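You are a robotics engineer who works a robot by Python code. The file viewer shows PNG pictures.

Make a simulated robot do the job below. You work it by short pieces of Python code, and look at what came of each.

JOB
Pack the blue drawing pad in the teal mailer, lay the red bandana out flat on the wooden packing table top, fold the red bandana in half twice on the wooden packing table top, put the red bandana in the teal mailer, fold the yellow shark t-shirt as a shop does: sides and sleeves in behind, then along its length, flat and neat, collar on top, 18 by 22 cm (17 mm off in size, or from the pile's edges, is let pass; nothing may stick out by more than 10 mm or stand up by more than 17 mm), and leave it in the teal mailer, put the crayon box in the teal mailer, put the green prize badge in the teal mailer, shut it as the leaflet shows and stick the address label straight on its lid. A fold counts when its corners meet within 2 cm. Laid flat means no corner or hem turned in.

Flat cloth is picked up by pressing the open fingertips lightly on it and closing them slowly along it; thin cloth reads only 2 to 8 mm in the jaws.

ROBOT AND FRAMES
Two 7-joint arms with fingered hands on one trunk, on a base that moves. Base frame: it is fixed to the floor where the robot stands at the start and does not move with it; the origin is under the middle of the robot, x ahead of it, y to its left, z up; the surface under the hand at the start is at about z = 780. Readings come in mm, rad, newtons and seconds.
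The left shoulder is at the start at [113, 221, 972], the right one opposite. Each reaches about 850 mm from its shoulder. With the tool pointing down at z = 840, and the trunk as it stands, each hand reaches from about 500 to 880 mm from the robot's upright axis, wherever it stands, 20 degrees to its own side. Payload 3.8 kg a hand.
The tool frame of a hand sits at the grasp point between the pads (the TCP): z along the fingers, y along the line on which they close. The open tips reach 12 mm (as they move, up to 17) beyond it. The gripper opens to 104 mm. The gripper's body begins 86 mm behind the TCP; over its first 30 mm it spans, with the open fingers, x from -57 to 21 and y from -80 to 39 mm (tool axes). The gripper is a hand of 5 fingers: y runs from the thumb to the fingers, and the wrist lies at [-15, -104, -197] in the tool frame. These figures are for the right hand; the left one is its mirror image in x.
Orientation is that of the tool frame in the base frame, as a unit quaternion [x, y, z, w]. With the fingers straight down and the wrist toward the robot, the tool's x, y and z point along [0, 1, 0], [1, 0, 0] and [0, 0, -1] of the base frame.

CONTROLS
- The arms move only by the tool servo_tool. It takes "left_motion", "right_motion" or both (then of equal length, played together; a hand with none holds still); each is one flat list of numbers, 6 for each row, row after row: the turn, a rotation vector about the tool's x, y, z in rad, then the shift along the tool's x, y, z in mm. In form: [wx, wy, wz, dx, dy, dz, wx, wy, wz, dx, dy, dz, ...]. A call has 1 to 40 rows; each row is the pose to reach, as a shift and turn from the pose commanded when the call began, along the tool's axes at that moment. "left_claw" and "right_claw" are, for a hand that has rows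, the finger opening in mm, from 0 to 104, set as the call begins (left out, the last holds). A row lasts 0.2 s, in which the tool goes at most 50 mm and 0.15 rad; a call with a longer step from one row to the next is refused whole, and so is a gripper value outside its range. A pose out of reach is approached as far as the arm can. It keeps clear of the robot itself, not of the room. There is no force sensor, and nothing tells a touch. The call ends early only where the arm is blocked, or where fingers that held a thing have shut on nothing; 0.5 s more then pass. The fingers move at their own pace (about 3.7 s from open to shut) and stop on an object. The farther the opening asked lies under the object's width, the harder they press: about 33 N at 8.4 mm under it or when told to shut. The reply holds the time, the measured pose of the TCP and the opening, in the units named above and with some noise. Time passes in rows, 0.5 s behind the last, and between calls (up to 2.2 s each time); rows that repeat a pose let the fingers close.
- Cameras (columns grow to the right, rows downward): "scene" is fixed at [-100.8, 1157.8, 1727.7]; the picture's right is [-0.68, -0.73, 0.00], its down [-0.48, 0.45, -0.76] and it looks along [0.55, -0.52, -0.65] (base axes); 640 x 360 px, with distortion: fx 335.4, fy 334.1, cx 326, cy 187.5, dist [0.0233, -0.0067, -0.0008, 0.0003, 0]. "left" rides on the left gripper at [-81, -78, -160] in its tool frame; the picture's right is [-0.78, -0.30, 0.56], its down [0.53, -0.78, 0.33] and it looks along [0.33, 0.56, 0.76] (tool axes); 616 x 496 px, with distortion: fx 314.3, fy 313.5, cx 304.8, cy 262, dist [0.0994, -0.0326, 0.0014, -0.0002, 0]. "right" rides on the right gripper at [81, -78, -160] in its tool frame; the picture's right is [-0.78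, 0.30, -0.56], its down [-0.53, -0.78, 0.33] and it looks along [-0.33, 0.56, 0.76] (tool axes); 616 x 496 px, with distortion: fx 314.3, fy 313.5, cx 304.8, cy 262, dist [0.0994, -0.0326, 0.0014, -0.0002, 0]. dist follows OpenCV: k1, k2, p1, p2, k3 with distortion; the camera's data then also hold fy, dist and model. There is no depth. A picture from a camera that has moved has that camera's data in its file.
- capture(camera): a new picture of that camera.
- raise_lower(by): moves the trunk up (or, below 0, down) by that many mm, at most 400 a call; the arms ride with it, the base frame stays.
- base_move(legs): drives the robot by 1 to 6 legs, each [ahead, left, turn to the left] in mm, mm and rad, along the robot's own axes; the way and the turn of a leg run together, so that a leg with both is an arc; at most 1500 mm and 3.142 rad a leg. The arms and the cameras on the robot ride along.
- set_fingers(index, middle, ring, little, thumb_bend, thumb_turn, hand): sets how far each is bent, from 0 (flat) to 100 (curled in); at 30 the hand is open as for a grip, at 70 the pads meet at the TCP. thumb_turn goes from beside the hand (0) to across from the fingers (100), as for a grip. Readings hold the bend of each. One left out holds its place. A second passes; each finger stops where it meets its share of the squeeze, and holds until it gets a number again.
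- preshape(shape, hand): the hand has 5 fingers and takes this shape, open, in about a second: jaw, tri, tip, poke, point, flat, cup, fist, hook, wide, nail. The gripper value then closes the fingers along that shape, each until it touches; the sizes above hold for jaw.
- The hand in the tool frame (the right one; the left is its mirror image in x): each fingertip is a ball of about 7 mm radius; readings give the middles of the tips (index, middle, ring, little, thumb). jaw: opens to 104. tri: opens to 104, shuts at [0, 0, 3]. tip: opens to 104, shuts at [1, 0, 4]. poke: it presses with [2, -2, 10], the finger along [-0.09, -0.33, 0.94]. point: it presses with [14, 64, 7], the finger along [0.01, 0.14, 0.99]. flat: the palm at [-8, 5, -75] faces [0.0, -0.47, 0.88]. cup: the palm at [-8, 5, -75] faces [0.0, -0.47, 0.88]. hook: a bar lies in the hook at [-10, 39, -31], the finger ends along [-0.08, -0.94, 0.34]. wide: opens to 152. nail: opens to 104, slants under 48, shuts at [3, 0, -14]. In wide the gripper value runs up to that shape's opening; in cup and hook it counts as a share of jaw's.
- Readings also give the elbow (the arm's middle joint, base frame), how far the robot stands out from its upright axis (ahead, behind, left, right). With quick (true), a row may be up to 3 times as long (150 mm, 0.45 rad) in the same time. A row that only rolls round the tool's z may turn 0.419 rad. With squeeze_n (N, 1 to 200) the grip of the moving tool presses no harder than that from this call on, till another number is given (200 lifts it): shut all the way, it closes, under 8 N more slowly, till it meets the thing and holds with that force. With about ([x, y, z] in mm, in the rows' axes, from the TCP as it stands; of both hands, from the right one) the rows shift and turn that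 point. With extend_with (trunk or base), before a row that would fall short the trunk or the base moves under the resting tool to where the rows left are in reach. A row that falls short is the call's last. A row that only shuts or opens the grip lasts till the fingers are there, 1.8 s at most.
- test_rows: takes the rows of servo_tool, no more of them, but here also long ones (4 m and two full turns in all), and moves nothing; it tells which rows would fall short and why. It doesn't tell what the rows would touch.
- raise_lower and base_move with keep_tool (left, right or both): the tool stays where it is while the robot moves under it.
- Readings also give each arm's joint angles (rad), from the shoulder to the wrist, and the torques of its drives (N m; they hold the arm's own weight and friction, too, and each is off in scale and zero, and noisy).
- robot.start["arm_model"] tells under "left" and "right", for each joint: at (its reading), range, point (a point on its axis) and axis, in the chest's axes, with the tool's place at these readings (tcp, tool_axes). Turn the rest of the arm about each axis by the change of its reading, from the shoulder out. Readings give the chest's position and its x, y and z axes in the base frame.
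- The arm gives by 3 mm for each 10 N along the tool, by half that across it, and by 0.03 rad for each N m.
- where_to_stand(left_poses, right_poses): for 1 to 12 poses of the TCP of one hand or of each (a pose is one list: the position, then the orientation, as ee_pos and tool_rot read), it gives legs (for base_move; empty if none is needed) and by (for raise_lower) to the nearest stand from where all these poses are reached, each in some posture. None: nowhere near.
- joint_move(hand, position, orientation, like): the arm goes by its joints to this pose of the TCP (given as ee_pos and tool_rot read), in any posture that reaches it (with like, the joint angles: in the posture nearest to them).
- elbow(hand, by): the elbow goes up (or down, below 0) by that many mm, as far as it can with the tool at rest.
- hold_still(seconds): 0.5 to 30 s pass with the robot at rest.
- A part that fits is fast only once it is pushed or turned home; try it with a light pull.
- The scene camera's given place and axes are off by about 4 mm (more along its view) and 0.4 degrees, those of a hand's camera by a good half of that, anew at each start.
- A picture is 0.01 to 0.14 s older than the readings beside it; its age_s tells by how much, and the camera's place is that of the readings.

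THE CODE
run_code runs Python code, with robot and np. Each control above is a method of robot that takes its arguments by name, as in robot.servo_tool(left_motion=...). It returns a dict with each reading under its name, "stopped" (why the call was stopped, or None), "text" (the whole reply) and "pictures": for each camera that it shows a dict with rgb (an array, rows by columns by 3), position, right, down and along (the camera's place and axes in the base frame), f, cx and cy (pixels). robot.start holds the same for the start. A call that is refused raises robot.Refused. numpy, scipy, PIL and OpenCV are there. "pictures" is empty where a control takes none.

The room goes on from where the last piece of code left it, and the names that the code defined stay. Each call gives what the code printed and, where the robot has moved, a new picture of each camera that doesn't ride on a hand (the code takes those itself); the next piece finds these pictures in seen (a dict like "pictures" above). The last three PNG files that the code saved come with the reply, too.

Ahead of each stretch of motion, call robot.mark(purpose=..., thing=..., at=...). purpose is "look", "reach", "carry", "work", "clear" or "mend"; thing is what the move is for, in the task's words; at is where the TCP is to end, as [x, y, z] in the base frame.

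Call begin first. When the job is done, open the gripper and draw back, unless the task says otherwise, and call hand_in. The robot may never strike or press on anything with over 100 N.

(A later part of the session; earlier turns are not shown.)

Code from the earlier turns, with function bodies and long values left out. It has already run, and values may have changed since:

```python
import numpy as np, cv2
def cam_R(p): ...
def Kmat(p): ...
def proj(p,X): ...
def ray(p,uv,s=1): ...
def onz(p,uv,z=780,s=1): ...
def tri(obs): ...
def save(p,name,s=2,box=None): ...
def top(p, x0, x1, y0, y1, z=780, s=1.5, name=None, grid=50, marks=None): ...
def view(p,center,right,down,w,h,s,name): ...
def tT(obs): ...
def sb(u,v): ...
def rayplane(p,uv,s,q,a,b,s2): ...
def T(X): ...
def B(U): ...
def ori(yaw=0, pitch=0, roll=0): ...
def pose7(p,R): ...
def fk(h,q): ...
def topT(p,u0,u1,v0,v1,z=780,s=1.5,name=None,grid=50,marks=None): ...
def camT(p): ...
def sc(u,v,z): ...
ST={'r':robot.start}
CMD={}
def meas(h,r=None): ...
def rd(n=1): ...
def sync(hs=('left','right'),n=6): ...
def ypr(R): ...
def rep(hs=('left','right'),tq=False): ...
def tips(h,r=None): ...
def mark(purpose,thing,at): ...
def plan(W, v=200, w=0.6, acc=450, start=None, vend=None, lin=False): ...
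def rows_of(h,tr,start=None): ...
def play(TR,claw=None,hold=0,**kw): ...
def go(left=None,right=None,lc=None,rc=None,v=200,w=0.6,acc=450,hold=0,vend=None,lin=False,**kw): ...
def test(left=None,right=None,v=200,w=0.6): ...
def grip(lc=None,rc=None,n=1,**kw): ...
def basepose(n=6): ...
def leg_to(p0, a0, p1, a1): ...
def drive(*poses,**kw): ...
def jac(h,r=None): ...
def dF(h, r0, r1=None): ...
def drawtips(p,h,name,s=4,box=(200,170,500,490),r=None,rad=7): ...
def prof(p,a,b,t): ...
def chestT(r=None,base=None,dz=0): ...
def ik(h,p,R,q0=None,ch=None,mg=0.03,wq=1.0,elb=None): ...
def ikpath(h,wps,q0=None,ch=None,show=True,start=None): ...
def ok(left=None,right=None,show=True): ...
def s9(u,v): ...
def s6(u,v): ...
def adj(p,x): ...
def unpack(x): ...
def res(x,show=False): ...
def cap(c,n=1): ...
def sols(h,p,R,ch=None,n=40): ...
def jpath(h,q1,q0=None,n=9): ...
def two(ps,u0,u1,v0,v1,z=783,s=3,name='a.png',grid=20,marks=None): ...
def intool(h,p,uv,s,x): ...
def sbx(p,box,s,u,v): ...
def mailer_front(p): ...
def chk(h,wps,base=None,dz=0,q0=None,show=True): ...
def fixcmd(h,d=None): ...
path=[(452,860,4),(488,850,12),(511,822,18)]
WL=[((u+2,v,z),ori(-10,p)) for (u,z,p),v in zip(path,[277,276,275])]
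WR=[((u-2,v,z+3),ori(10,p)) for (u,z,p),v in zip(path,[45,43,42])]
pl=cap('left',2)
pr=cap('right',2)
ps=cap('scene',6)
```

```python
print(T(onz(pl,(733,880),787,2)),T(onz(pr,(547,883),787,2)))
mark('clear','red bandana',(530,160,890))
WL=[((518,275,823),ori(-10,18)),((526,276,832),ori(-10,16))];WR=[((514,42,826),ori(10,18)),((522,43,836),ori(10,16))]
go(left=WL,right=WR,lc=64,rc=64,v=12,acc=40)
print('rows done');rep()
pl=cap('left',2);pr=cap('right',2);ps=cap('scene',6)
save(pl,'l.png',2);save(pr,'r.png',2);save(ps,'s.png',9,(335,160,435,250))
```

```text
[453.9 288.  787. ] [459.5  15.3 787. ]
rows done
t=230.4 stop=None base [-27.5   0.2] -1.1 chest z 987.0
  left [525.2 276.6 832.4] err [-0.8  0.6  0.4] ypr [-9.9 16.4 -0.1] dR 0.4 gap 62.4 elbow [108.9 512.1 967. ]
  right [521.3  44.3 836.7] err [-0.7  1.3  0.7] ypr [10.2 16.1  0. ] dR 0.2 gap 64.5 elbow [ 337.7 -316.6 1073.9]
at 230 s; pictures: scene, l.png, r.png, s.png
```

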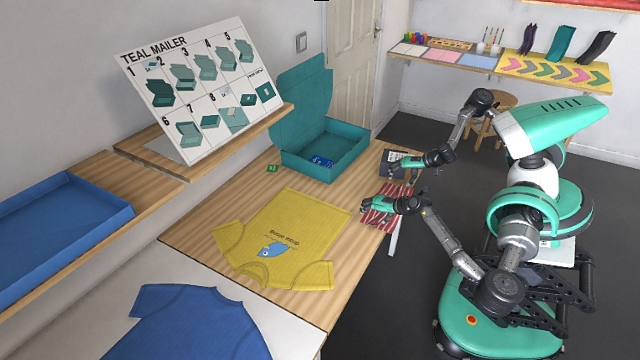

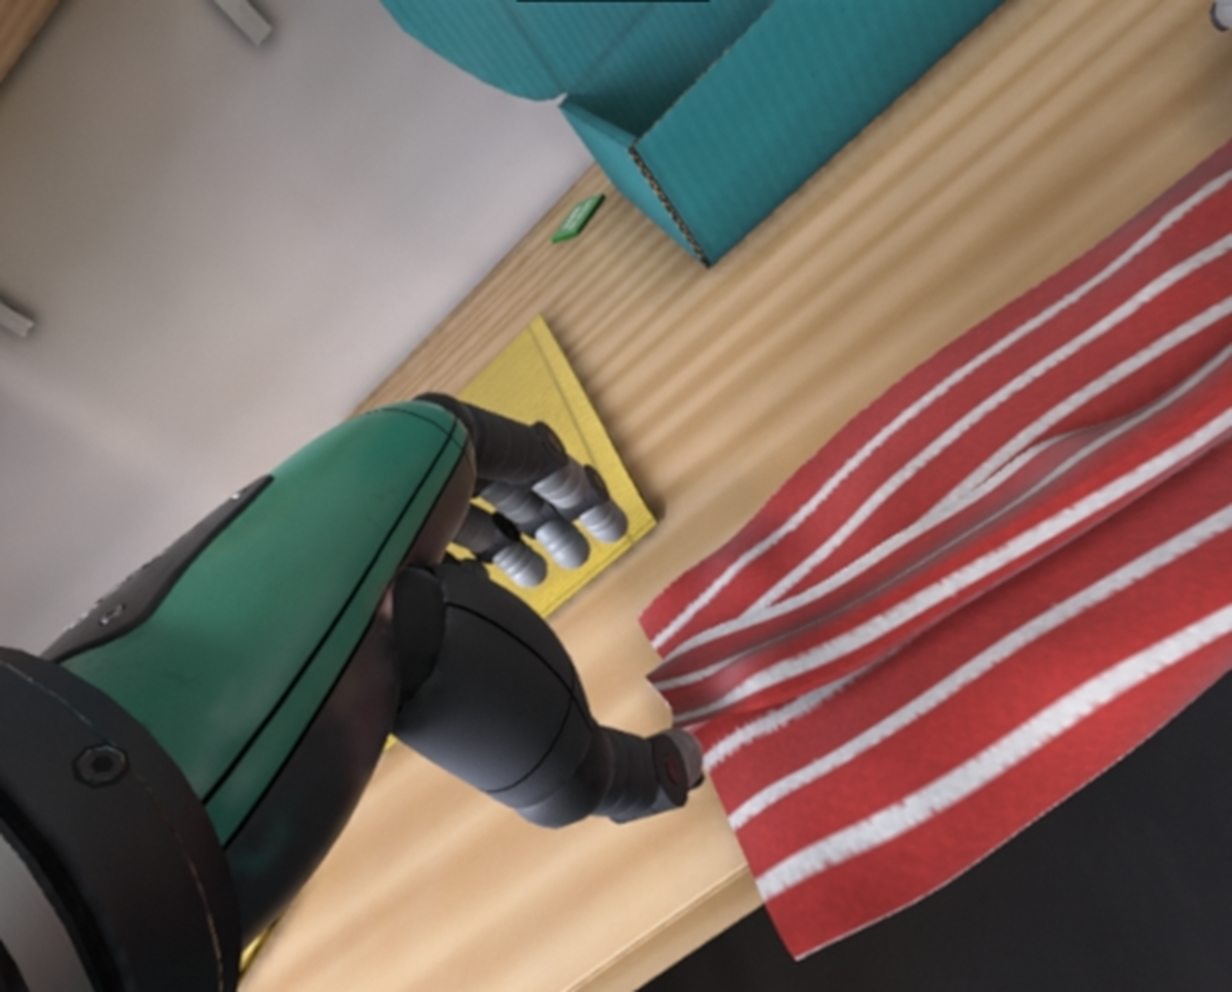

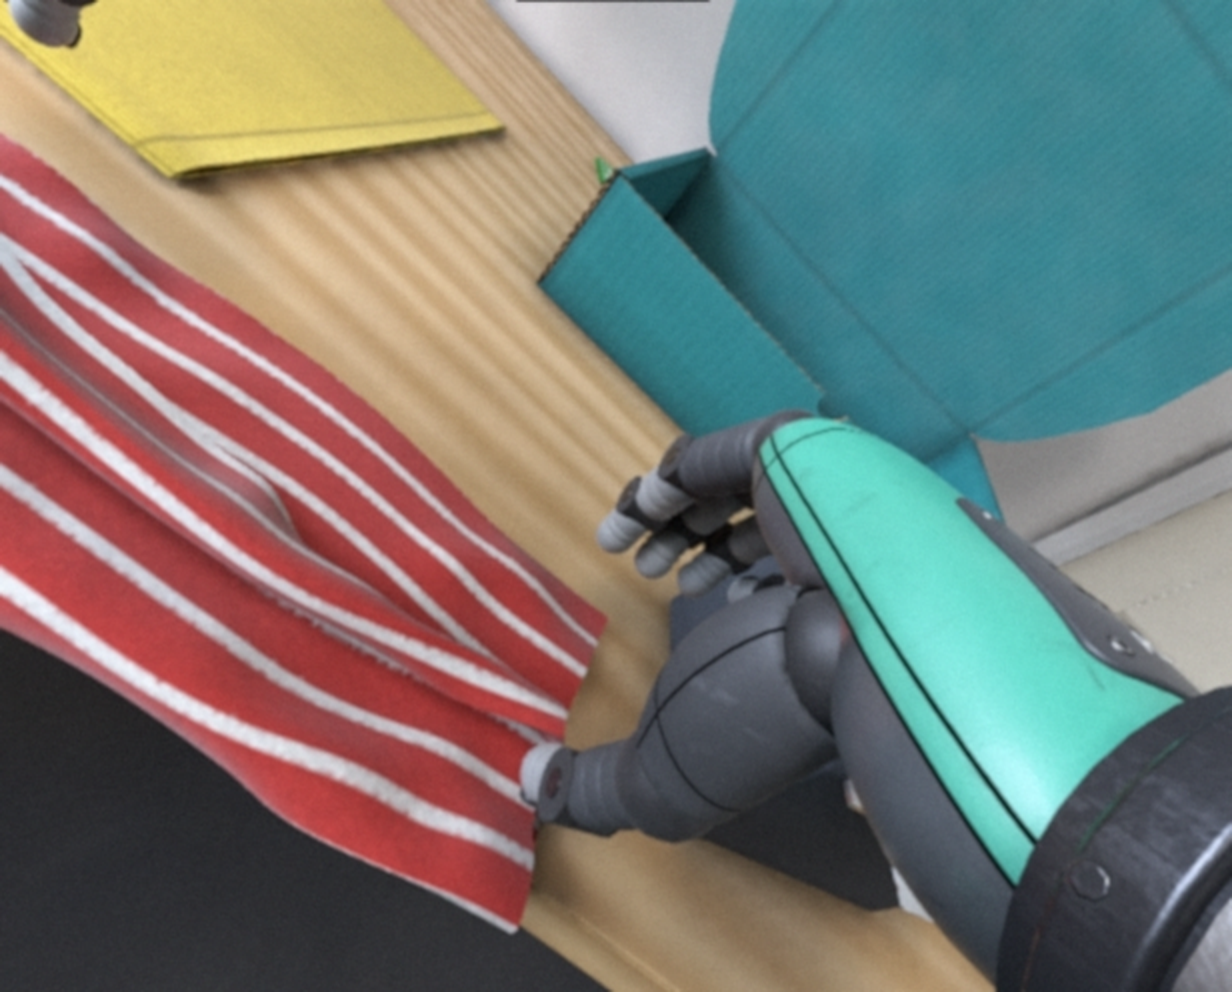

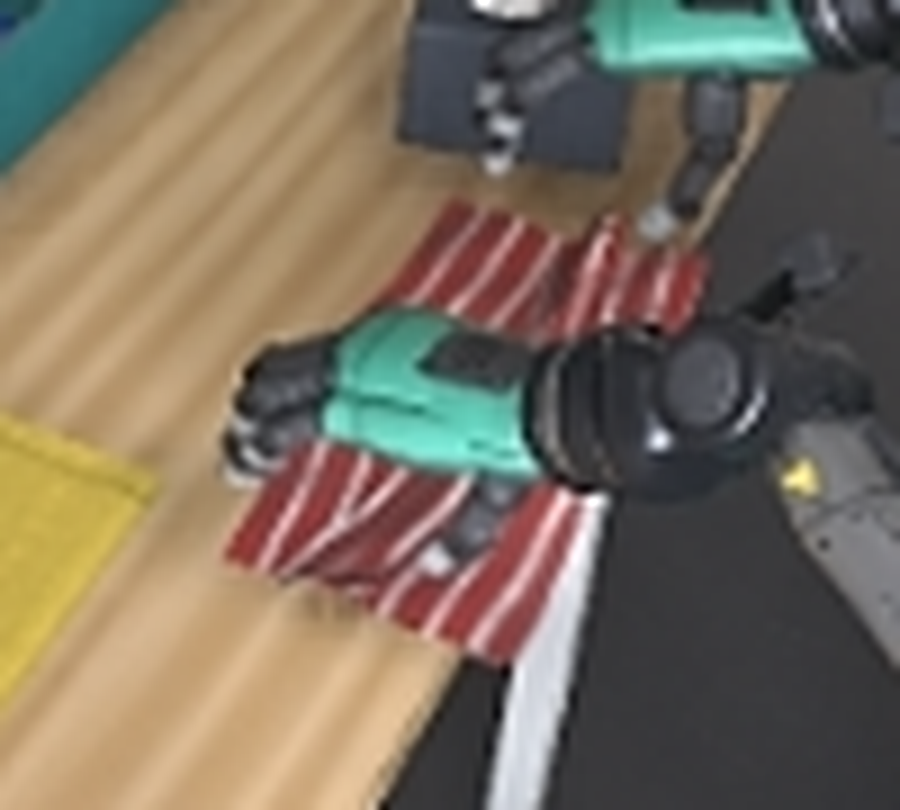

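```python
rep(tq=True)
two([pl,pr],420,620,0,310,785,2.4,'t.png',50,[])
print(tT([(pl,(798,959),2),(ps,sbx(ps,(335,160,435,250),9,505,665)[1],1)]) if False else '')
print(T(onz(pl,(798,959),785,2)),T(onz(pr,(517,932),785,2)))
qA=[2.0,1.0,-1.7,2.0,1.2,-1.0,1.0]
for b in [(-100,150,0),(-150,150,0),(-200,150,0),(-150,50,0)]:
  for pt in [45,60]:
    wl=[((462,265,788),ori(-8,pt)),((560,265,950),ori(-8,20)),((660,265,930),ori(-8,15))]
    wr=[((462,45,790),ori(8,pt)),((560,45,950),ori(8,20)),((660,45,930),ori(8,15))]
    print(pt,end=' ');chk('left',wl[::-1],b,q0=qA);print(pt,end=' ');chk('right',wr[::-1],b)
```

```text
t=230.4 stop=None base [-27.5   0.2] -1.1 chest z 987.0
  left [525.2 276.6 832.4] err [-0.8  0.6  0.4] ypr [-9.9 16.4 -0.1] dR 0.4 gap 62.4 elbow [108.9 512.1 967. ]
     q [-0.64, 1.52, 1.09, 2.32, 1.03, -0.88, 0.74] tq [7.44, 3.53, 6.94, -0.12, -0.59, 0.77, 0.04] bend [45.0, 45.0, 45.0, 46.0, 47.0, 99.0]
  right [521.3  44.3 836.7] err [-0.7  1.3  0.7] ypr [10.2 16.1  0. ] dR 0.2 gap 64.5 elbow [ 337.7 -316.6 1073.9]
     q [2.34, 0.41, -1.84, 2.07, -2.26, 1.26, -1.47] tq [13.04, 0.52, 7.79, -1.73, -0.81, 0.32, 0.11] bend [45.0, 45.0, 45.0, 47.0, 45.0, 99.0]

[449.2 287.5 785. ] [463.8  12.8 785. ]
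45 left (-100, 150, 0) [0.0, 0.0, 0.0] [1.79, 1.08, -1.88, 2.42, -0.32, -1.23, 1.77] [169.1 616.1 939.6]
45 right (-100, 150, 0) [0.0, 0.0, 54.4] [2.69, 0.32, -2.53, 2.4, -2.82, 1.44, -0.69] [ 234.8 -147.3 1146.2]
60 left (-100, 150, 0) [0.0, 0.0, 0.0] [1.77, 1.02, -2.06, 2.34, -0.75, -1.37, 1.98] [181.4 605.9 928.6]
60 right (-100, 150, 0) [0.0, 0.0, 81.7] [2.58, 0.08, -2.53, 2.36, -2.82, 1.82, -0.5] [ 260.9  -75.7 1126.3]
45 left (-150, 150, 0) [0.0, 0.0, 0.0] [1.75, 1.02, -1.77, 2.25, -0.26, -1.12, 1.74] [132.5 605.7 932.4]
45 right (-150, 150, 0) [0.0, 0.0, 58.2] [2.66, 0.36, -2.53, 2.23, -2.82, 1.27, -0.77] [ 187.8 -156.3 1138. ]
60 left (-150, 150, 0) [0.0, 0.0, 0.0] [1.74, 0.97, -1.95, 2.19, -0.7, -1.26, 2.0] [142.1 596.8 924.4]
60 right (-150, 150, 0) [0.0, 0.0, 76.1] [0.3, 0.41, -0.15, 2.17, -2.82, 0.34, -2.96] [ -28.3 -183.5  701.8]
45 left (-200, 150, 0) [0.1, 0.0, 0.0] [1.64, 0.95, -1.6, 2.07, -0.23, -1.0, 1.67] [ 94.7 592.  913.4]
45 right (-200, 150, 0) [0.1, 0.0, 59.1] [2.61, 0.36, -2.53, 2.04, -2.82, 1.11, -0.83] [ 145.2 -156.4 1127.3]
60 left (-200, 150, 0) [0.1, 0.0, 0.0] [1.66, 0.91, -1.8, 2.02, -0.68, -1.12, 2.0] [101.3 585.3 909.9]
60 right (-200, 150, 0) [0.1, 0.0, 71.6] [0.48, 0.39, -0.21, 1.99, -2.82, 0.32, -2.96] [ -31.  -176.5  705. ]
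45 left (-150, 50, 0) [0.0, 0.0, 0.0] [1.68, 1.35, -1.71, 2.27, -0.35, -0.81, 1.79] [ 47.9 550.2 945.5]
45 right (-150, 50, 0) [0.0, 0.0, 10.7] [2.61, 0.05, -2.53, 2.1, -2.82, 1.33, -0.56] [ 205.5 -166.8 1134.8]
60 left (-150, 50, 0) [0.0, 0.0, 0.0] [1.68, 1.3, -1.89, 2.2, -0.87, -0.99, 2.16] [ 59.6 545.2 936.6]
60 right (-150, 50, 0) [0.0, 0.0, 40.3] [2.52, -0.1, -2.53, 2.05, -2.82, 1.65, -0.48] [ 216.5 -123.2 1108.6]
at 230 s; pictures: t.png, t.png
```

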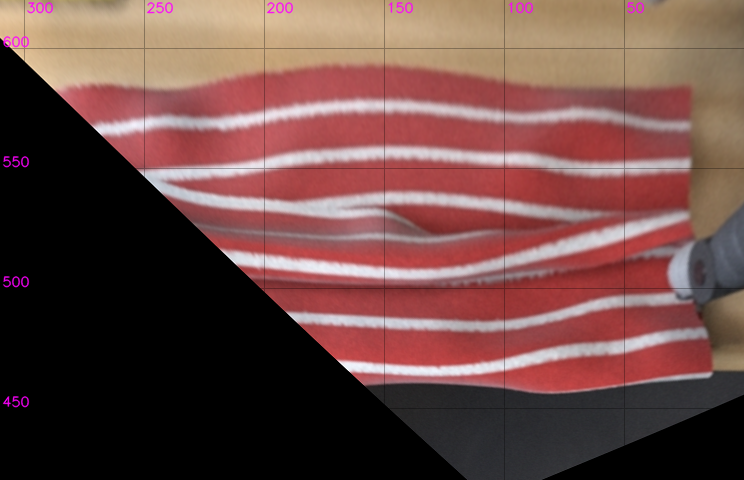

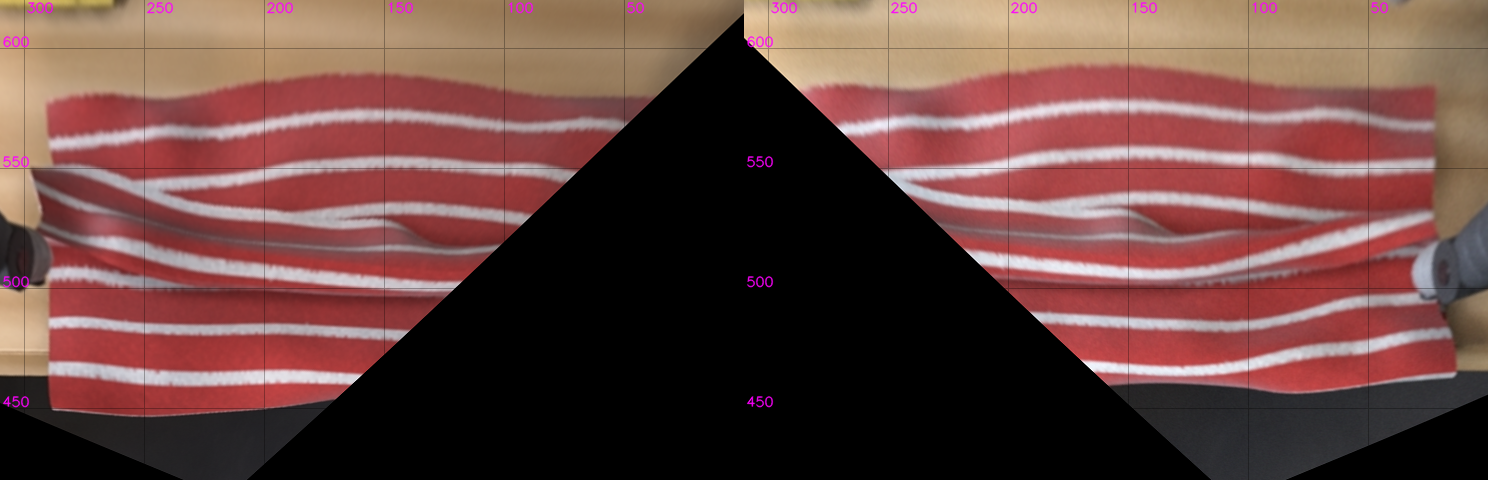

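```python
def jdev(h,q0,q1,ch=None,n=21):
    c,C=ch or chestT();P=[];E=[]
    for s in np.linspace(0,1,n):
        p,R,pts,_=fk(h,np.array(q0)*(1-s)+np.array(q1)*s);P.append(c+C@p);E.append(c+C@pts[3])
    P=np.array(P);L=P[0]+np.linspace(0,1,n)[:,None]*(P[-1]-P[0])
    return round(np.linalg.norm(P-L,axis=1).max()),round(min(P[0,2],P[-1,2])-P[:,2].min()),P.min(0),P.max(0)
ql=ST['r']['left_joint angles'];qr=ST['r']['right_joint angles']
for tgt,R in [((520,280,890),ori(-10,25)),((530,275,880),ori(-10,20)),((540,275,900),ori(-10,35))]:
    q,e,E=ik('left',tgt,R,[2.4,1.55,-2.0,2.3,1.0,-0.9,0.8]);print(tgt,round(e,1),np.round(q,2).tolist(),E,jdev('left',ql,q))
print()
for b in [(-150,100,0),(-150,160,0),(-150,230,0),(-120,160,0)]:
  ch=chestT(base=b)
  for yw in [0,15]:
    q=qr;best=None
    for pt in range(16,70,4):
        q2,e,E=ik('right',(470,44,880),ori(yw,pt),q,ch,mg=0.04)
        if e>1.5: break
        q=q2;best=pt
    q1,e,E=ik('right',(425,50,830),ori(8,55),[1.75,0.8,-1.8,2.2,-0.5,-1.0,1.8],ch)
    print(b,yw,best,np.round(q,2).tolist(),'->',round(e,1),np.round(q1,2).tolist(),jdev('right',q,q1,ch))
```

```text
(520, 280, 890) 0.0 [2.49, 1.72, -1.9, 2.39, 1.04, -0.86, 0.72] [ 84.7 512.4 957. ] (25, 0, array([520. , 252.6, 832.8]), array([527.5, 285.9, 890. ]))
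(530, 275, 880) 0.0 [2.49, 1.62, -1.91, 2.32, 1.1, -0.91, 0.72] [109.5 512.  971.6] (18, 0, array([525. , 257.6, 832.8]), array([530.5, 275.9, 880. ]))
(540, 275, 900) 0.0 [2.47, 1.73, -1.97, 2.4, 0.76, -0.7, 0.9] [ 80.9 512.1 952.9] (26, 0, array([525. , 250.3, 832.8]), array([540. , 282.9, 900. ]))

(-150, 100, 0) 0 52 [2.76, 0.25, -2.5, 2.22, -2.82, 1.41, -0.67] -> 0.0 [1.71, 0.83, -1.76, 2.33, -0.43, -1.41, 1.73] (309, 112, array([222.7,  44. , 718.4]), array([470. , 259.4, 899.6]))
(-150, 100, 0) 15 36 [2.25, 0.87, -1.87, 2.2, -2.77, 1.01, -1.56] -> 0.0 [1.71, 0.83, -1.76, 2.33, -0.43, -1.41, 1.73] (234, 0, array([296.5,  44. , 830. ]), array([470. , 209.7, 963. ]))
(-150, 160, 0) 0 40 [2.54, 0.82, -2.2, 2.28, -2.82, 1.23, -1.25] -> 0.0 [1.73, 1.08, -1.8, 2.41, -0.48, -1.25, 1.79] (238, 34, array([300.9,  44. , 796.1]), array([470. , 233.5, 914. ]))
(-150, 160, 0) 15 36 [2.24, 1.09, -1.87, 2.25, -2.76, 0.88, -1.68] -> 0.0 [1.73, 1.08, -1.8, 2.41, -0.48, -1.25, 1.79] (206, 0, array([330.6,  44. , 830. ]), array([470. , 200.8, 955.5]))
(-150, 230, 0) 0 36 [2.32, 1.16, -1.95, 2.3, -2.78, 1.09, -1.59] -> 0.0 [1.75, 1.35, -1.82, 2.43, -0.57, -1.02, 1.88] (189, 0, array([357.6,  44. , 830. ]), array([470. , 210. , 910.2]))
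(-150, 230, 0) 15 64 [0.36, 0.43, -0.02, 2.27, -2.82, 0.42, -2.96] -> 0.0 [1.75, 1.35, -1.82, 2.43, -0.57, -1.02, 1.88] (313, 0, array([305.6,  43.7, 830. ]), array([ 470. ,  241.4, 1058.4]))
(-120, 160, 0) 0 40 [2.56, 0.86, -2.21, 2.38, -2.82, 1.3, -1.24] -> 4.3 [1.57, 1.11, -1.68, 2.48, -0.54, -1.28, 1.72] (253, 35, array([286.8,  44. , 792.6]), array([470. , 241. , 923.2]))
(-120, 160, 0) 15 36 [2.27, 1.14, -1.89, 2.36, -2.77, 0.93, -1.66] -> 4.3 [1.57, 1.11, -1.68, 2.48, -0.54, -1.28, 1.72] (216, 0, array([321.3,  44. , 828.1]), array([470. , 205.3, 960.1]))
at 230 s; pictures: none, as the robot has not moved
```

```python
res=[]
for b in [(-150,100,0),(-150,160,0),(-170,160,0)]:
  ch=chestT(base=b)
  for tg,Rt in [((425,45,835),ori(12,50)),((425,30,850),ori(25,50))]:
   q1,e1,E=ik('right',tg,Rt,[1.9,0.8,-1.8,2.2,-0.5,-0.8,1.8],ch)
   for yw in [30,40,50,60]:
    for pt in [30,40,50]:
      q=qr
      for s in np.linspace(0.2,1,5):
        q,e,E=ik('right',(470,20,885),ori(10+(yw-10)*s,16+(pt-16)*s),q,ch,mg=0.05)
      if e<1.5:
        d=jdev('right',q,q1,ch);res.append((d[0],d[1],b,tg,yw,pt,np.round(q,2).tolist(),np.round(q1,2).tolist(),d[2],d[3]))
res.sort(key=lambda x:x[0])
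for x in res[:8]+res[20:24]: print(x)
```

```text
(109, 0, (-170, 160, 0), (425, 30, 850), 40, 30, [2.41, 1.14, -2.02, 1.95, -1.58, 0.32, -2.95], [1.93, 1.31, -1.83, 2.32, -0.37, -0.6, 1.83], array([425. ,  20.3, 850. ]), array([469.8,  85.5, 968.1]))
(111, 0, (-170, 160, 0), (425, 30, 850), 40, 40, [2.45, 1.19, -2.16, 2.0, -2.18, 0.07, -2.4], [1.93, 1.31, -1.83, 2.32, -0.37, -0.6, 1.83], array([422.9,  18.6, 850. ]), array([470. ,  78.9, 973.4]))
(114, 0, (-150, 160, 0), (425, 30, 850), 40, 30, [2.34, 1.21, -1.93, 2.03, -1.67, 0.37, -2.89], [1.92, 1.36, -1.83, 2.39, -0.38, -0.63, 1.82], array([425.,  20., 850.]), array([470. ,  88.2, 971.4]))
(114, 0, (-150, 160, 0), (425, 30, 850), 40, 40, [2.43, 1.26, -2.12, 2.08, -2.2, 0.12, -2.42], [1.92, 1.36, -1.83, 2.39, -0.38, -0.63, 1.82], array([419.3,  20. , 850. ]), array([470. ,  80.4, 975.3]))
(116, 0, (-170, 160, 0), (425, 30, 850), 30, 40, [2.19, 1.23, -1.86, 2.11, -2.68, 0.37, -1.94], [1.93, 1.31, -1.83, 2.32, -0.37, -0.6, 1.83], array([400.2,  20. , 850. ]), array([470. ,  98.7, 956.9]))
(119, 0, (-170, 160, 0), (425, 30, 850), 30, 30, [2.35, 1.15, -1.94, 2.04, -2.16, 0.47, -2.33], [1.93, 1.31, -1.83, 2.32, -0.37, -0.6, 1.83], array([411.1,  20. , 850. ]), array([470. , 104.6, 960.6]))
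(119, 0, (-170, 160, 0), (425, 30, 850), 50, 40, [2.71, 1.03, -2.52, 1.87, -2.49, -0.28, -2.01], [1.93, 1.31, -1.83, 2.32, -0.37, -0.6, 1.83], array([425. ,  13.9, 850. ]), array([470. ,  79.8, 983.6]))
(119, 0, (-170, 160, 0), (425, 30, 850), 50, 50, [2.34, 1.19, -2.15, 1.88, -2.4, -0.3, -2.27], [1.93, 1.31, -1.83, 2.32, -0.37, -0.6, 1.83], array([425. ,  -5.5, 850. ]), array([471. ,  55.6, 988.3]))
(138, 0, (-150, 100, 0), (425, 30, 850), 40, 30, [2.39, 1.05, -1.98, 2.04, -2.04, 0.37, -2.42], [1.93, 1.14, -1.84, 2.38, -0.31, -0.83, 1.77], array([398.9,  20. , 850. ]), array([470. , 105.4, 982.5]))
(140, 0, (-170, 160, 0), (425, 30, 850), 30, 50, [1.13, 1.17, -0.8, 2.13, -2.81, 0.36, -2.16], [1.93, 1.31, -1.83, 2.32, -0.37, -0.6, 1.83], array([386.9,  20. , 850. ]), array([470. , 110.8, 972.3]))
(142, 0, (-150, 100, 0), (425, 30, 850), 40, 40, [2.21, 1.13, -1.87, 2.1, -2.62, 0.28, -1.98], [1.93, 1.14, -1.84, 2.38, -0.31, -0.83, 1.77], array([382.,  20., 850.]), array([470. ,  99.6, 984.9]))
(142, 0, (-170, 160, 0), (425, 45, 835), 40, 30, [2.41, 1.14, -2.02, 1.95, -1.58, 0.32, -2.95], [1.88, 1.12, -1.83, 2.36, -0.31, -1.06, 1.78], array([425. ,  20.3, 835. ]), array([469.8, 110.7, 988.9]))
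at 230 s; pictures: none, as the robot has not moved
```

```python
mark('mend','red bandana',(520,275,885))
q,e,E=ik('left',(535,275,885),ori(-10,22),[2.2,1.5,-1.7,2.3,1.0,-0.9,0.8]);print(np.round(q,2).tolist(),E,jdev('left',ST['r']['left_joint angles'],q))
p7=pose7((535,275,885),ori(-10,22))
r=robot.joint_move(hand='left',position=p7[:3],orientation=p7[3:],like=[float(x) for x in q]);ST['r']=r;sync(['left']);rep(['left'],tq=True)
W=[((505,38,872),ori(18,22)),((470,25,885),ori(30,30))]
if ok(right=W):
    go(right=W,rc=50,v=150)
    rep(['right'],tq=True)
```

```text
[2.23, 1.62, -1.66, 2.32, 1.07, -0.87, 0.74] [108.  512.1 974.6] (19, 0, array([525. , 256.6, 832.8]), array([535. , 275.9, 885. ]))
t=236.2 stop=None base [-27.5   0.2] -1.1 chest z 984.5
  left [535.5 270.5 884.8] err [0. 0. 0.] ypr [-10.6  21.7   0.5] dR 0.0 gap 62.4 elbow [114.7 511.4 963. ]
     q [-0.13, 1.52, 0.73, 2.32, 1.08, -0.92, 0.71] tq [7.2, 6.85, 7.12, -0.63, -0.68, 0.94, 0.04] bend [45.0, 45.0, 45.0, 46.0, 47.0, 99.0]
t=237.9 stop=None base [-27.5   0.2] -1.1 chest z 984.5
  right [468.9  26.3 885.2] err [-1.1  1.3  0.2] ypr [30.  29.9 -0.1] dR 0.2 gap 49.8 elbow [ 289.8 -404.2 1065. ]
     q [2.4, 0.75, -1.83, 2.43, -2.54, 1.03, -1.57] tq [9.9, -0.87, 7.14, -1.93, -0.84, 0.14, 0.05] bend [51.0, 51.0, 51.0, 51.0, 51.0, 100.0]
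at 238 s; pictures: scene
```

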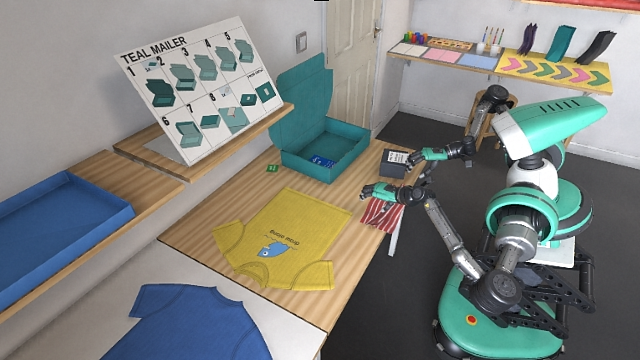

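```python
r=robot.elbow(hand='left',by=-70);ST['r']=r;rep(['left'],tq=True)
```

```text
t=239.5 stop=None base [-27.5   0.2] -1.2 chest z 985.3
  left [536.  270.3 885. ] err [ 0.5 -0.2  0.2] ypr [-10.8  21.9   0.5] dR 0.3 gap 62.4 elbow [132.9 499.1 895. ]
     q [0.51, 1.28, 0.17, 2.32, 1.01, -1.11, 0.57] tq [7.92, 7.29, 6.55, 1.09, -0.49, 0.82, -0.03] bend [45.0, 45.0, 45.0, 46.0, 47.0, 99.0]
at 240 s; pictures: scene
```

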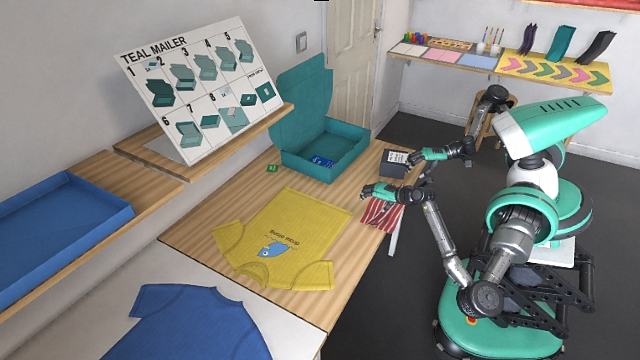

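```python
drive((-165,150,0),keep_tool='both');rep(tq=True)
```

```text
t=244.3 stop=None base [-167.8  149.8] 0.1 chest z 985.6
  left [536.8 271.4 885.7] err [0. 0. 0.] ypr [-10.7  22.1   0.8] dR 0.0 gap 62.4 elbow [174.5 514.2 855.1]
     q [1.39, 0.57, -0.69, 1.8, 0.55, -1.32, 0.58] tq [15.33, -0.21, 5.76, 3.08, -0.68, 1.02, 0.01] bend [45.0, 45.0, 45.0, 46.0, 47.0, 99.0]
  right [470.3  26.4 885.5] err [0. 0. 0.] ypr [30.2 29.8 -0.1] dR 0.0 gap 49.8 elbow [  88.1 -318.9 1036.2]
     q [2.47, 1.1, -2.05, 2.07, -2.22, 0.46, -2.2] tq [11.19, -2.59, 8.44, -0.7, -0.39, -0.39, 0.15] bend [51.0, 51.0, 51.0, 51.0, 51.0, 100.0]
at 244 s; pictures: scene
```

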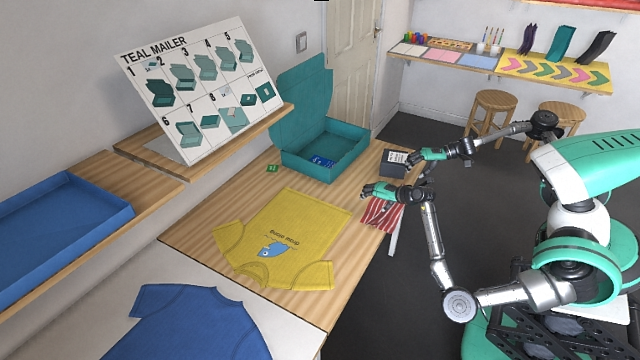

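```python
qr=ST['r']['right_joint angles']
tg,Rt=(405,35,845),ori(22,52)
q,e,E=ik('right',tg,Rt,[1.9,1.2,-1.8,2.3,-0.4,-0.7,1.8]);d=jdev('right',qr,q);print(np.round(q,2).tolist(),round(e,1),E,d)
if d[0]<170 and d[1]<30 and e<1:
    mark('mend','red bandana',tg)
    p7=pose7(tg,Rt)
    r=robot.joint_move(hand='right',position=p7[:3],orientation=p7[3:],like=[float(x) for x in q]);ST['r']=r;sync(['right'])
rep(tq=True)
```

```text
[1.86, 1.3, -1.82, 2.43, -0.44, -0.79, 1.83] 0.0 [  53.  -343.5  955.4] (134, 0, array([391.2,  25.9, 845. ]), array([470.2, 123.4, 962. ]))
t=248.8 stop=None base [-167.7  149.7] 0.1 chest z 985.8
  left [537.  271.1 885.3] err [ 0.2 -0.4 -0.4] ypr [-10.7  22.    0.7] dR 0.1 gap 62.4 elbow [174.5 514.2 855.1]
     q [1.39, 0.57, -0.69, 1.8, 0.55, -1.32, 0.58] tq [15.7, 0.47, 6.05, 3.19, -0.62, 0.93, 0.04] bend [45.0, 45.0, 45.0, 46.0, 47.0, 99.0]
  right [405.  35. 845.] err [0. 0. 0.] ypr [22.3 51.7  0.2] dR 0.0 gap 50.0 elbow [  49.7 -344.4  946. ]
     q [1.74, 1.31, -1.69, 2.43, -0.42, -0.77, 1.79] tq [8.62, 1.95, 7.58, 2.66, -0.69, -0.01, 0.06] bend [51.0, 51.0, 51.0, 51.0, 51.0, 100.0]
at 249 s; pictures: scene
```

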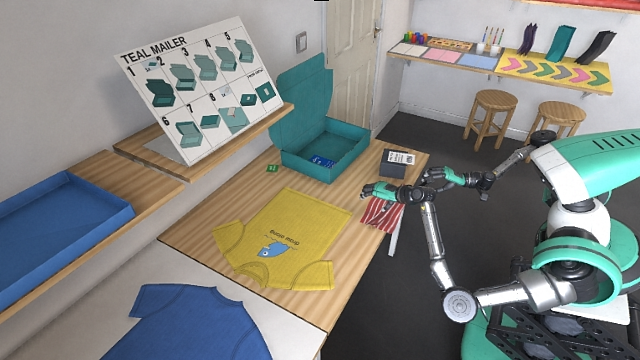

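```python
mark('mend','red bandana',(428,155,805))
WL=[((455,266,870),ori(-9,42)),((426,262,812),ori(-8,55))]
WR=[((415,42,830),ori(15,53)),((430,50,814),ori(8,55))]
if ok(left=WL,right=WR): go(left=WL,right=WR,lc=44,rc=44,v=150,hold=1)
pl=cap('left',3);pr=cap('right',3);rep(tq=True)
save(pl,'l.png',2);save(pr,'r.png',2);print(tips('left'),tips('right'))
```

```text
t=250.7 stop=None base [-167.7  149.7] 0.1 chest z 985.6
  left [426.1 261.3 812.2] err [ 0.1 -0.7  0.2] ypr [-8.3 55.  -0.2] dR 0.4 gap 44.2 elbow [ 20.2 566.7 764.9]
     q [0.61, 0.79, -0.68, 2.33, -0.57, -0.89, 1.22] tq [9.12, 1.81, 4.58, 5.26, -0.84, 0.4, -0.03] bend [53.0, 53.0, 53.0, 53.0, 52.0, 100.0]
  right [430.   49.6 814.1] err [ 0.  -0.4  0.1] ypr [ 7.7 55.  -0. ] dR 0.3 gap 42.4 elbow [ 118. -302.  914.]
     q [1.65, 1.01, -1.73, 2.32, -0.5, -1.24, 1.78] tq [10.11, 1.87, 7.55, 3.3, -1.04, -0.03, 0.09] bend [53.0, 53.0, 53.0, 53.0, 54.0, 100.0]
[[445.7 252.3 834. ]
 [447.4 268.9 834.3]
 [447.1 285.8 836.7]
 [438.6 303.8 845.1]
 [412.1 263.9 786.1]] [[449.3  58.2 836. ]
 [451.5  41.1 835.4]
 [450.7  23.7 838.9]
 [444.2   8.2 847.6]
 [415.1  47.8 787.3]]
at 251 s; pictures: scene, l.png, r.png
```

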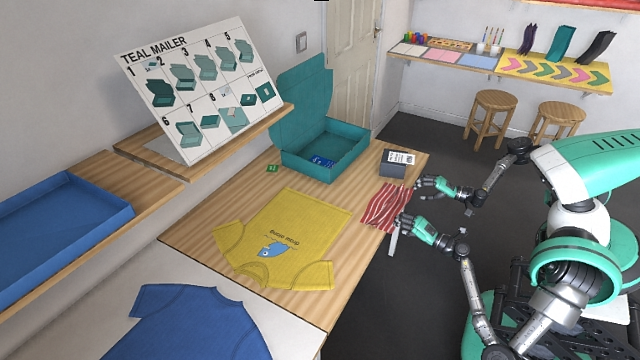

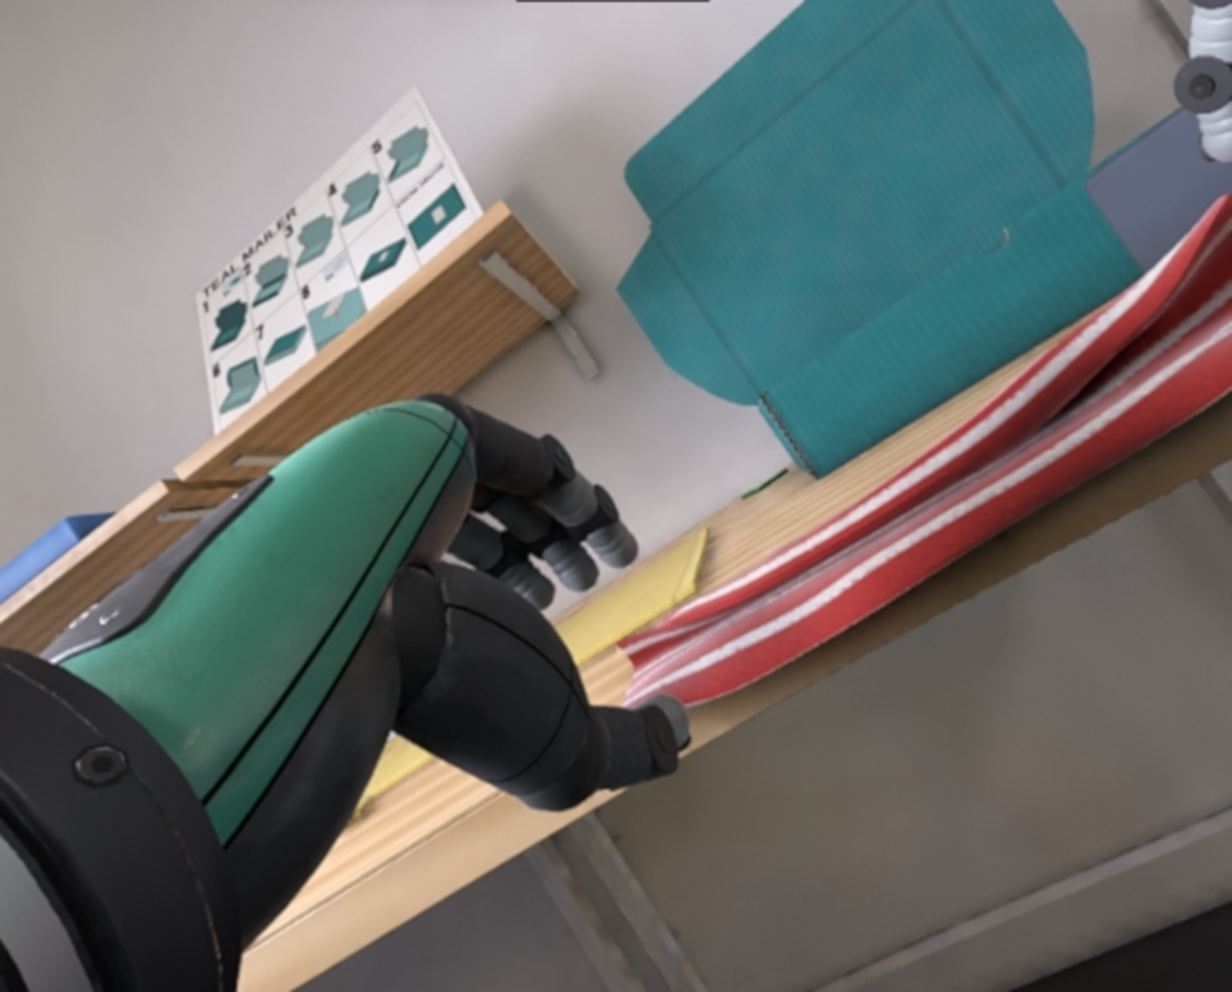

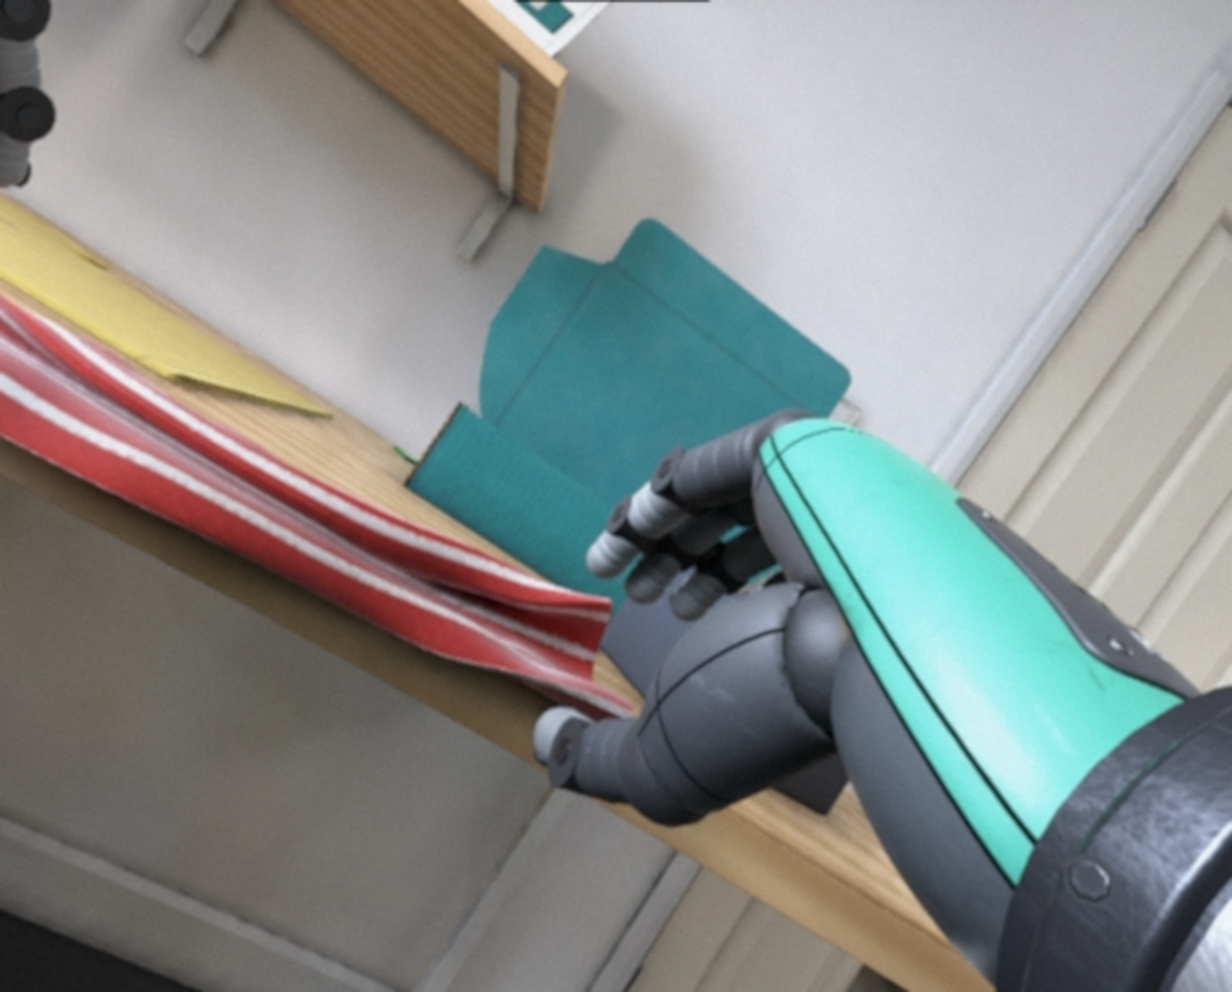

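```python
def onu(p,uv,u,s=1):
    q=camT(p);d=ray(q,uv,s);t=(u-q['position'][0])/d[...,0];return q['position']+d*np.asarray(t)[...,None]
def onv(p,uv,v,s=1):
    q=camT(p);d=ray(q,uv,s);t=(v-q['position'][1])/d[...,1];return q['position']+d*np.asarray(t)[...,None]
for uv in [(700,704),(800,660),(1000,528),(1200,405)]: print('L',onu(pl,uv,450,2))
for uv in [(100,490),(300,590),(440,657),(530,683),(600,718)]: print('R',onu(pr,uv,457,2))
print('edge bottom',onu(pl,(900,640),472,2),onu(pr,(300,635),472,2),'edge top',onu(pl,(400,853),472,2),onu(pr,(900,870),472,2))
ps=cap('scene',8);save(ps,'s.png',10,(345,165,445,255))
save(pr,'r.png',8,(200,270,340,400));save(pl,'l.png',8,(280,270,420,400))
```

```text
L [450.  261.3 775.6]
L [450.  224.9 771.6]
L [450.  153.4 776.7]
L [450.   95.4 779.3]
R [457.  188.7 769.9]
R [457.  130.5 772.4]
R [457.   83.3 775.8]
R [457.   53.2 783.4]
R [457.   25.3 785.6]
edge bottom [472.  194.1 753.6] [472.  124.  754.8] edge top [472.  407.4 780.9] [ 472.  -123.3  793.9]
at 251 s; pictures: s.png, r.png, l.png
```

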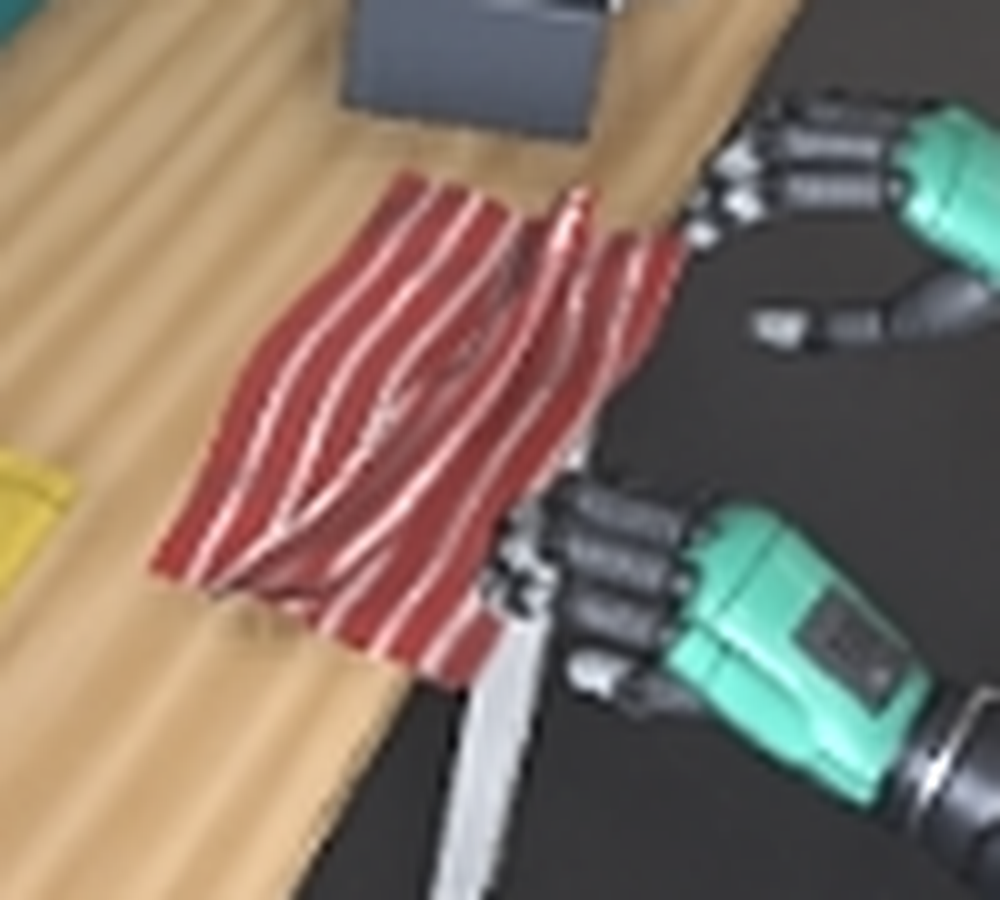

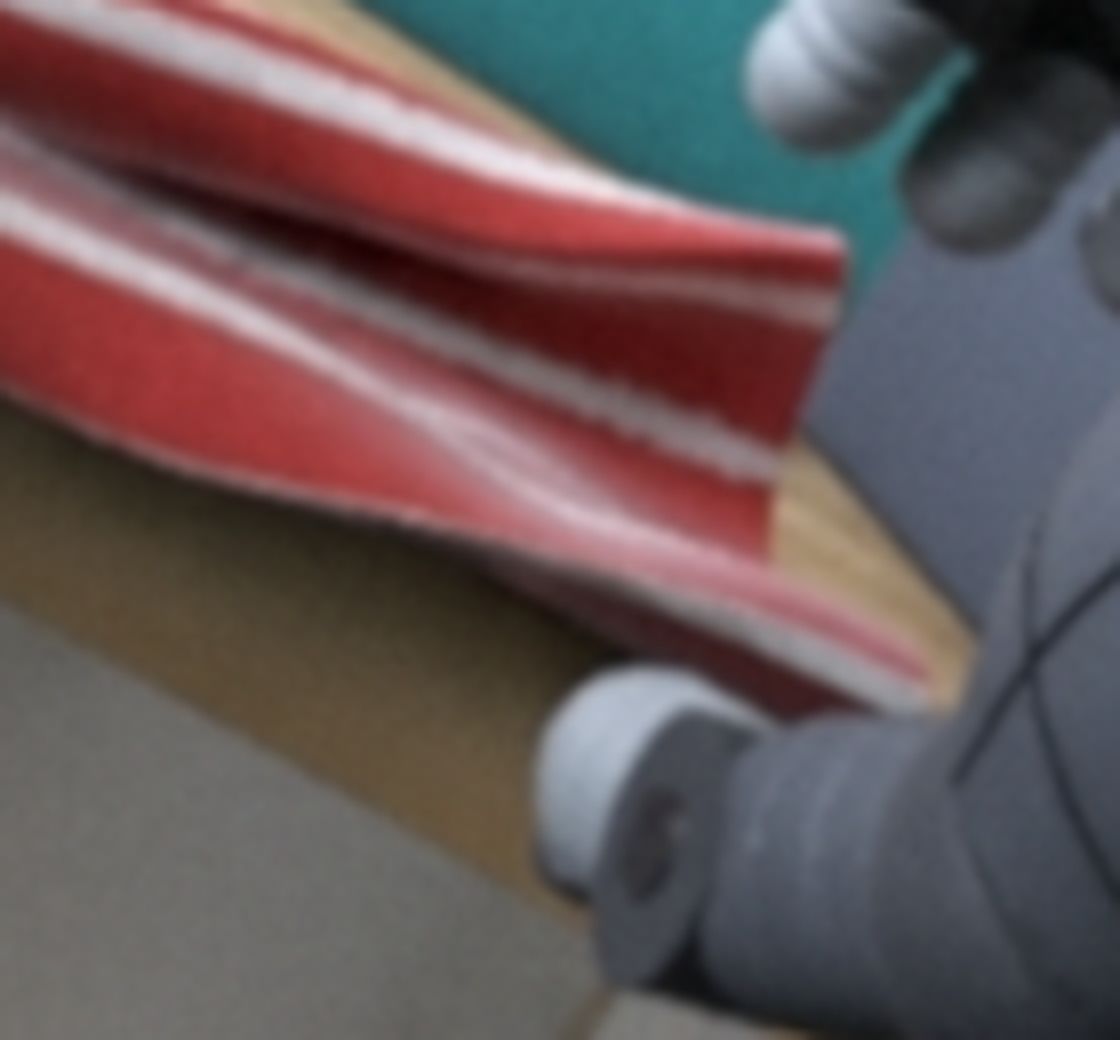

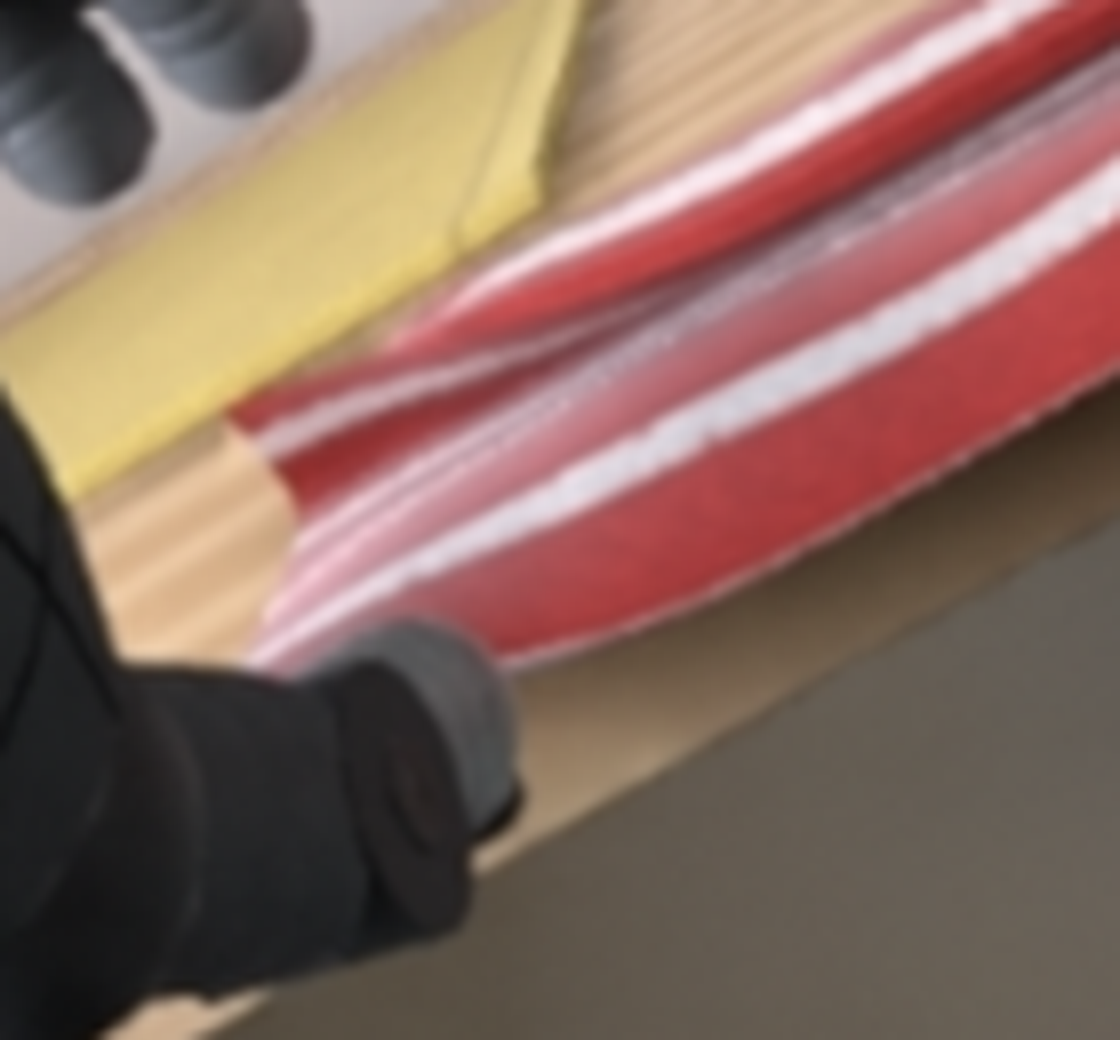

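```python
mark('mend','red bandana',(463,155,789))
r0=ST['r']
WL=[((440,264,790),ori(-8,60)),((455,266,787),ori(-8,62)),((463,266,789),ori(-8,62))]
WR=[((448,50,795),ori(8,58)),((466,49,778),ori(8,60)),((468,49,765.5),ori(8,60))]
if ok(left=WL,right=WR): go(left=WL,right=WR,v=70)
print(dF('right',r0),dF('left',r0));rep();print(tips('right'))
pl=cap('left',2);pr=cap('right',2)
save(pr,'r.png',5,(180,230,400,420));save(pl,'l.png',5,(220,230,440,420))
```

```text
[-1.2 -1.1 -0.4] [ 0.1  0.5 -0.6]
t=252.4 stop=None base [-167.7  149.7] 0.1 chest z 986.0
  left [463.3 265.8 789. ] err [ 0.3 -0.2 -0. ] ypr [-8.3 61.7 -0.1] dR 0.4 gap 44.2 elbow [ 17.  546.7 747. ]
  right [468.3  47.9 765.8] err [ 0.3 -1.1  0.3] ypr [ 7.8 60.3 -0.2] dR 0.5 gap 42.4 elbow [ 132.3 -282.6  888.1]
[[485.4  56.3 789.4]
 [487.7  39.2 789. ]
 [486.6  21.8 792.1]
 [479.4   6.2 800.1]
 [456.   46.3 737.7]]
at 253 s; pictures: scene, r.png, l.png
```

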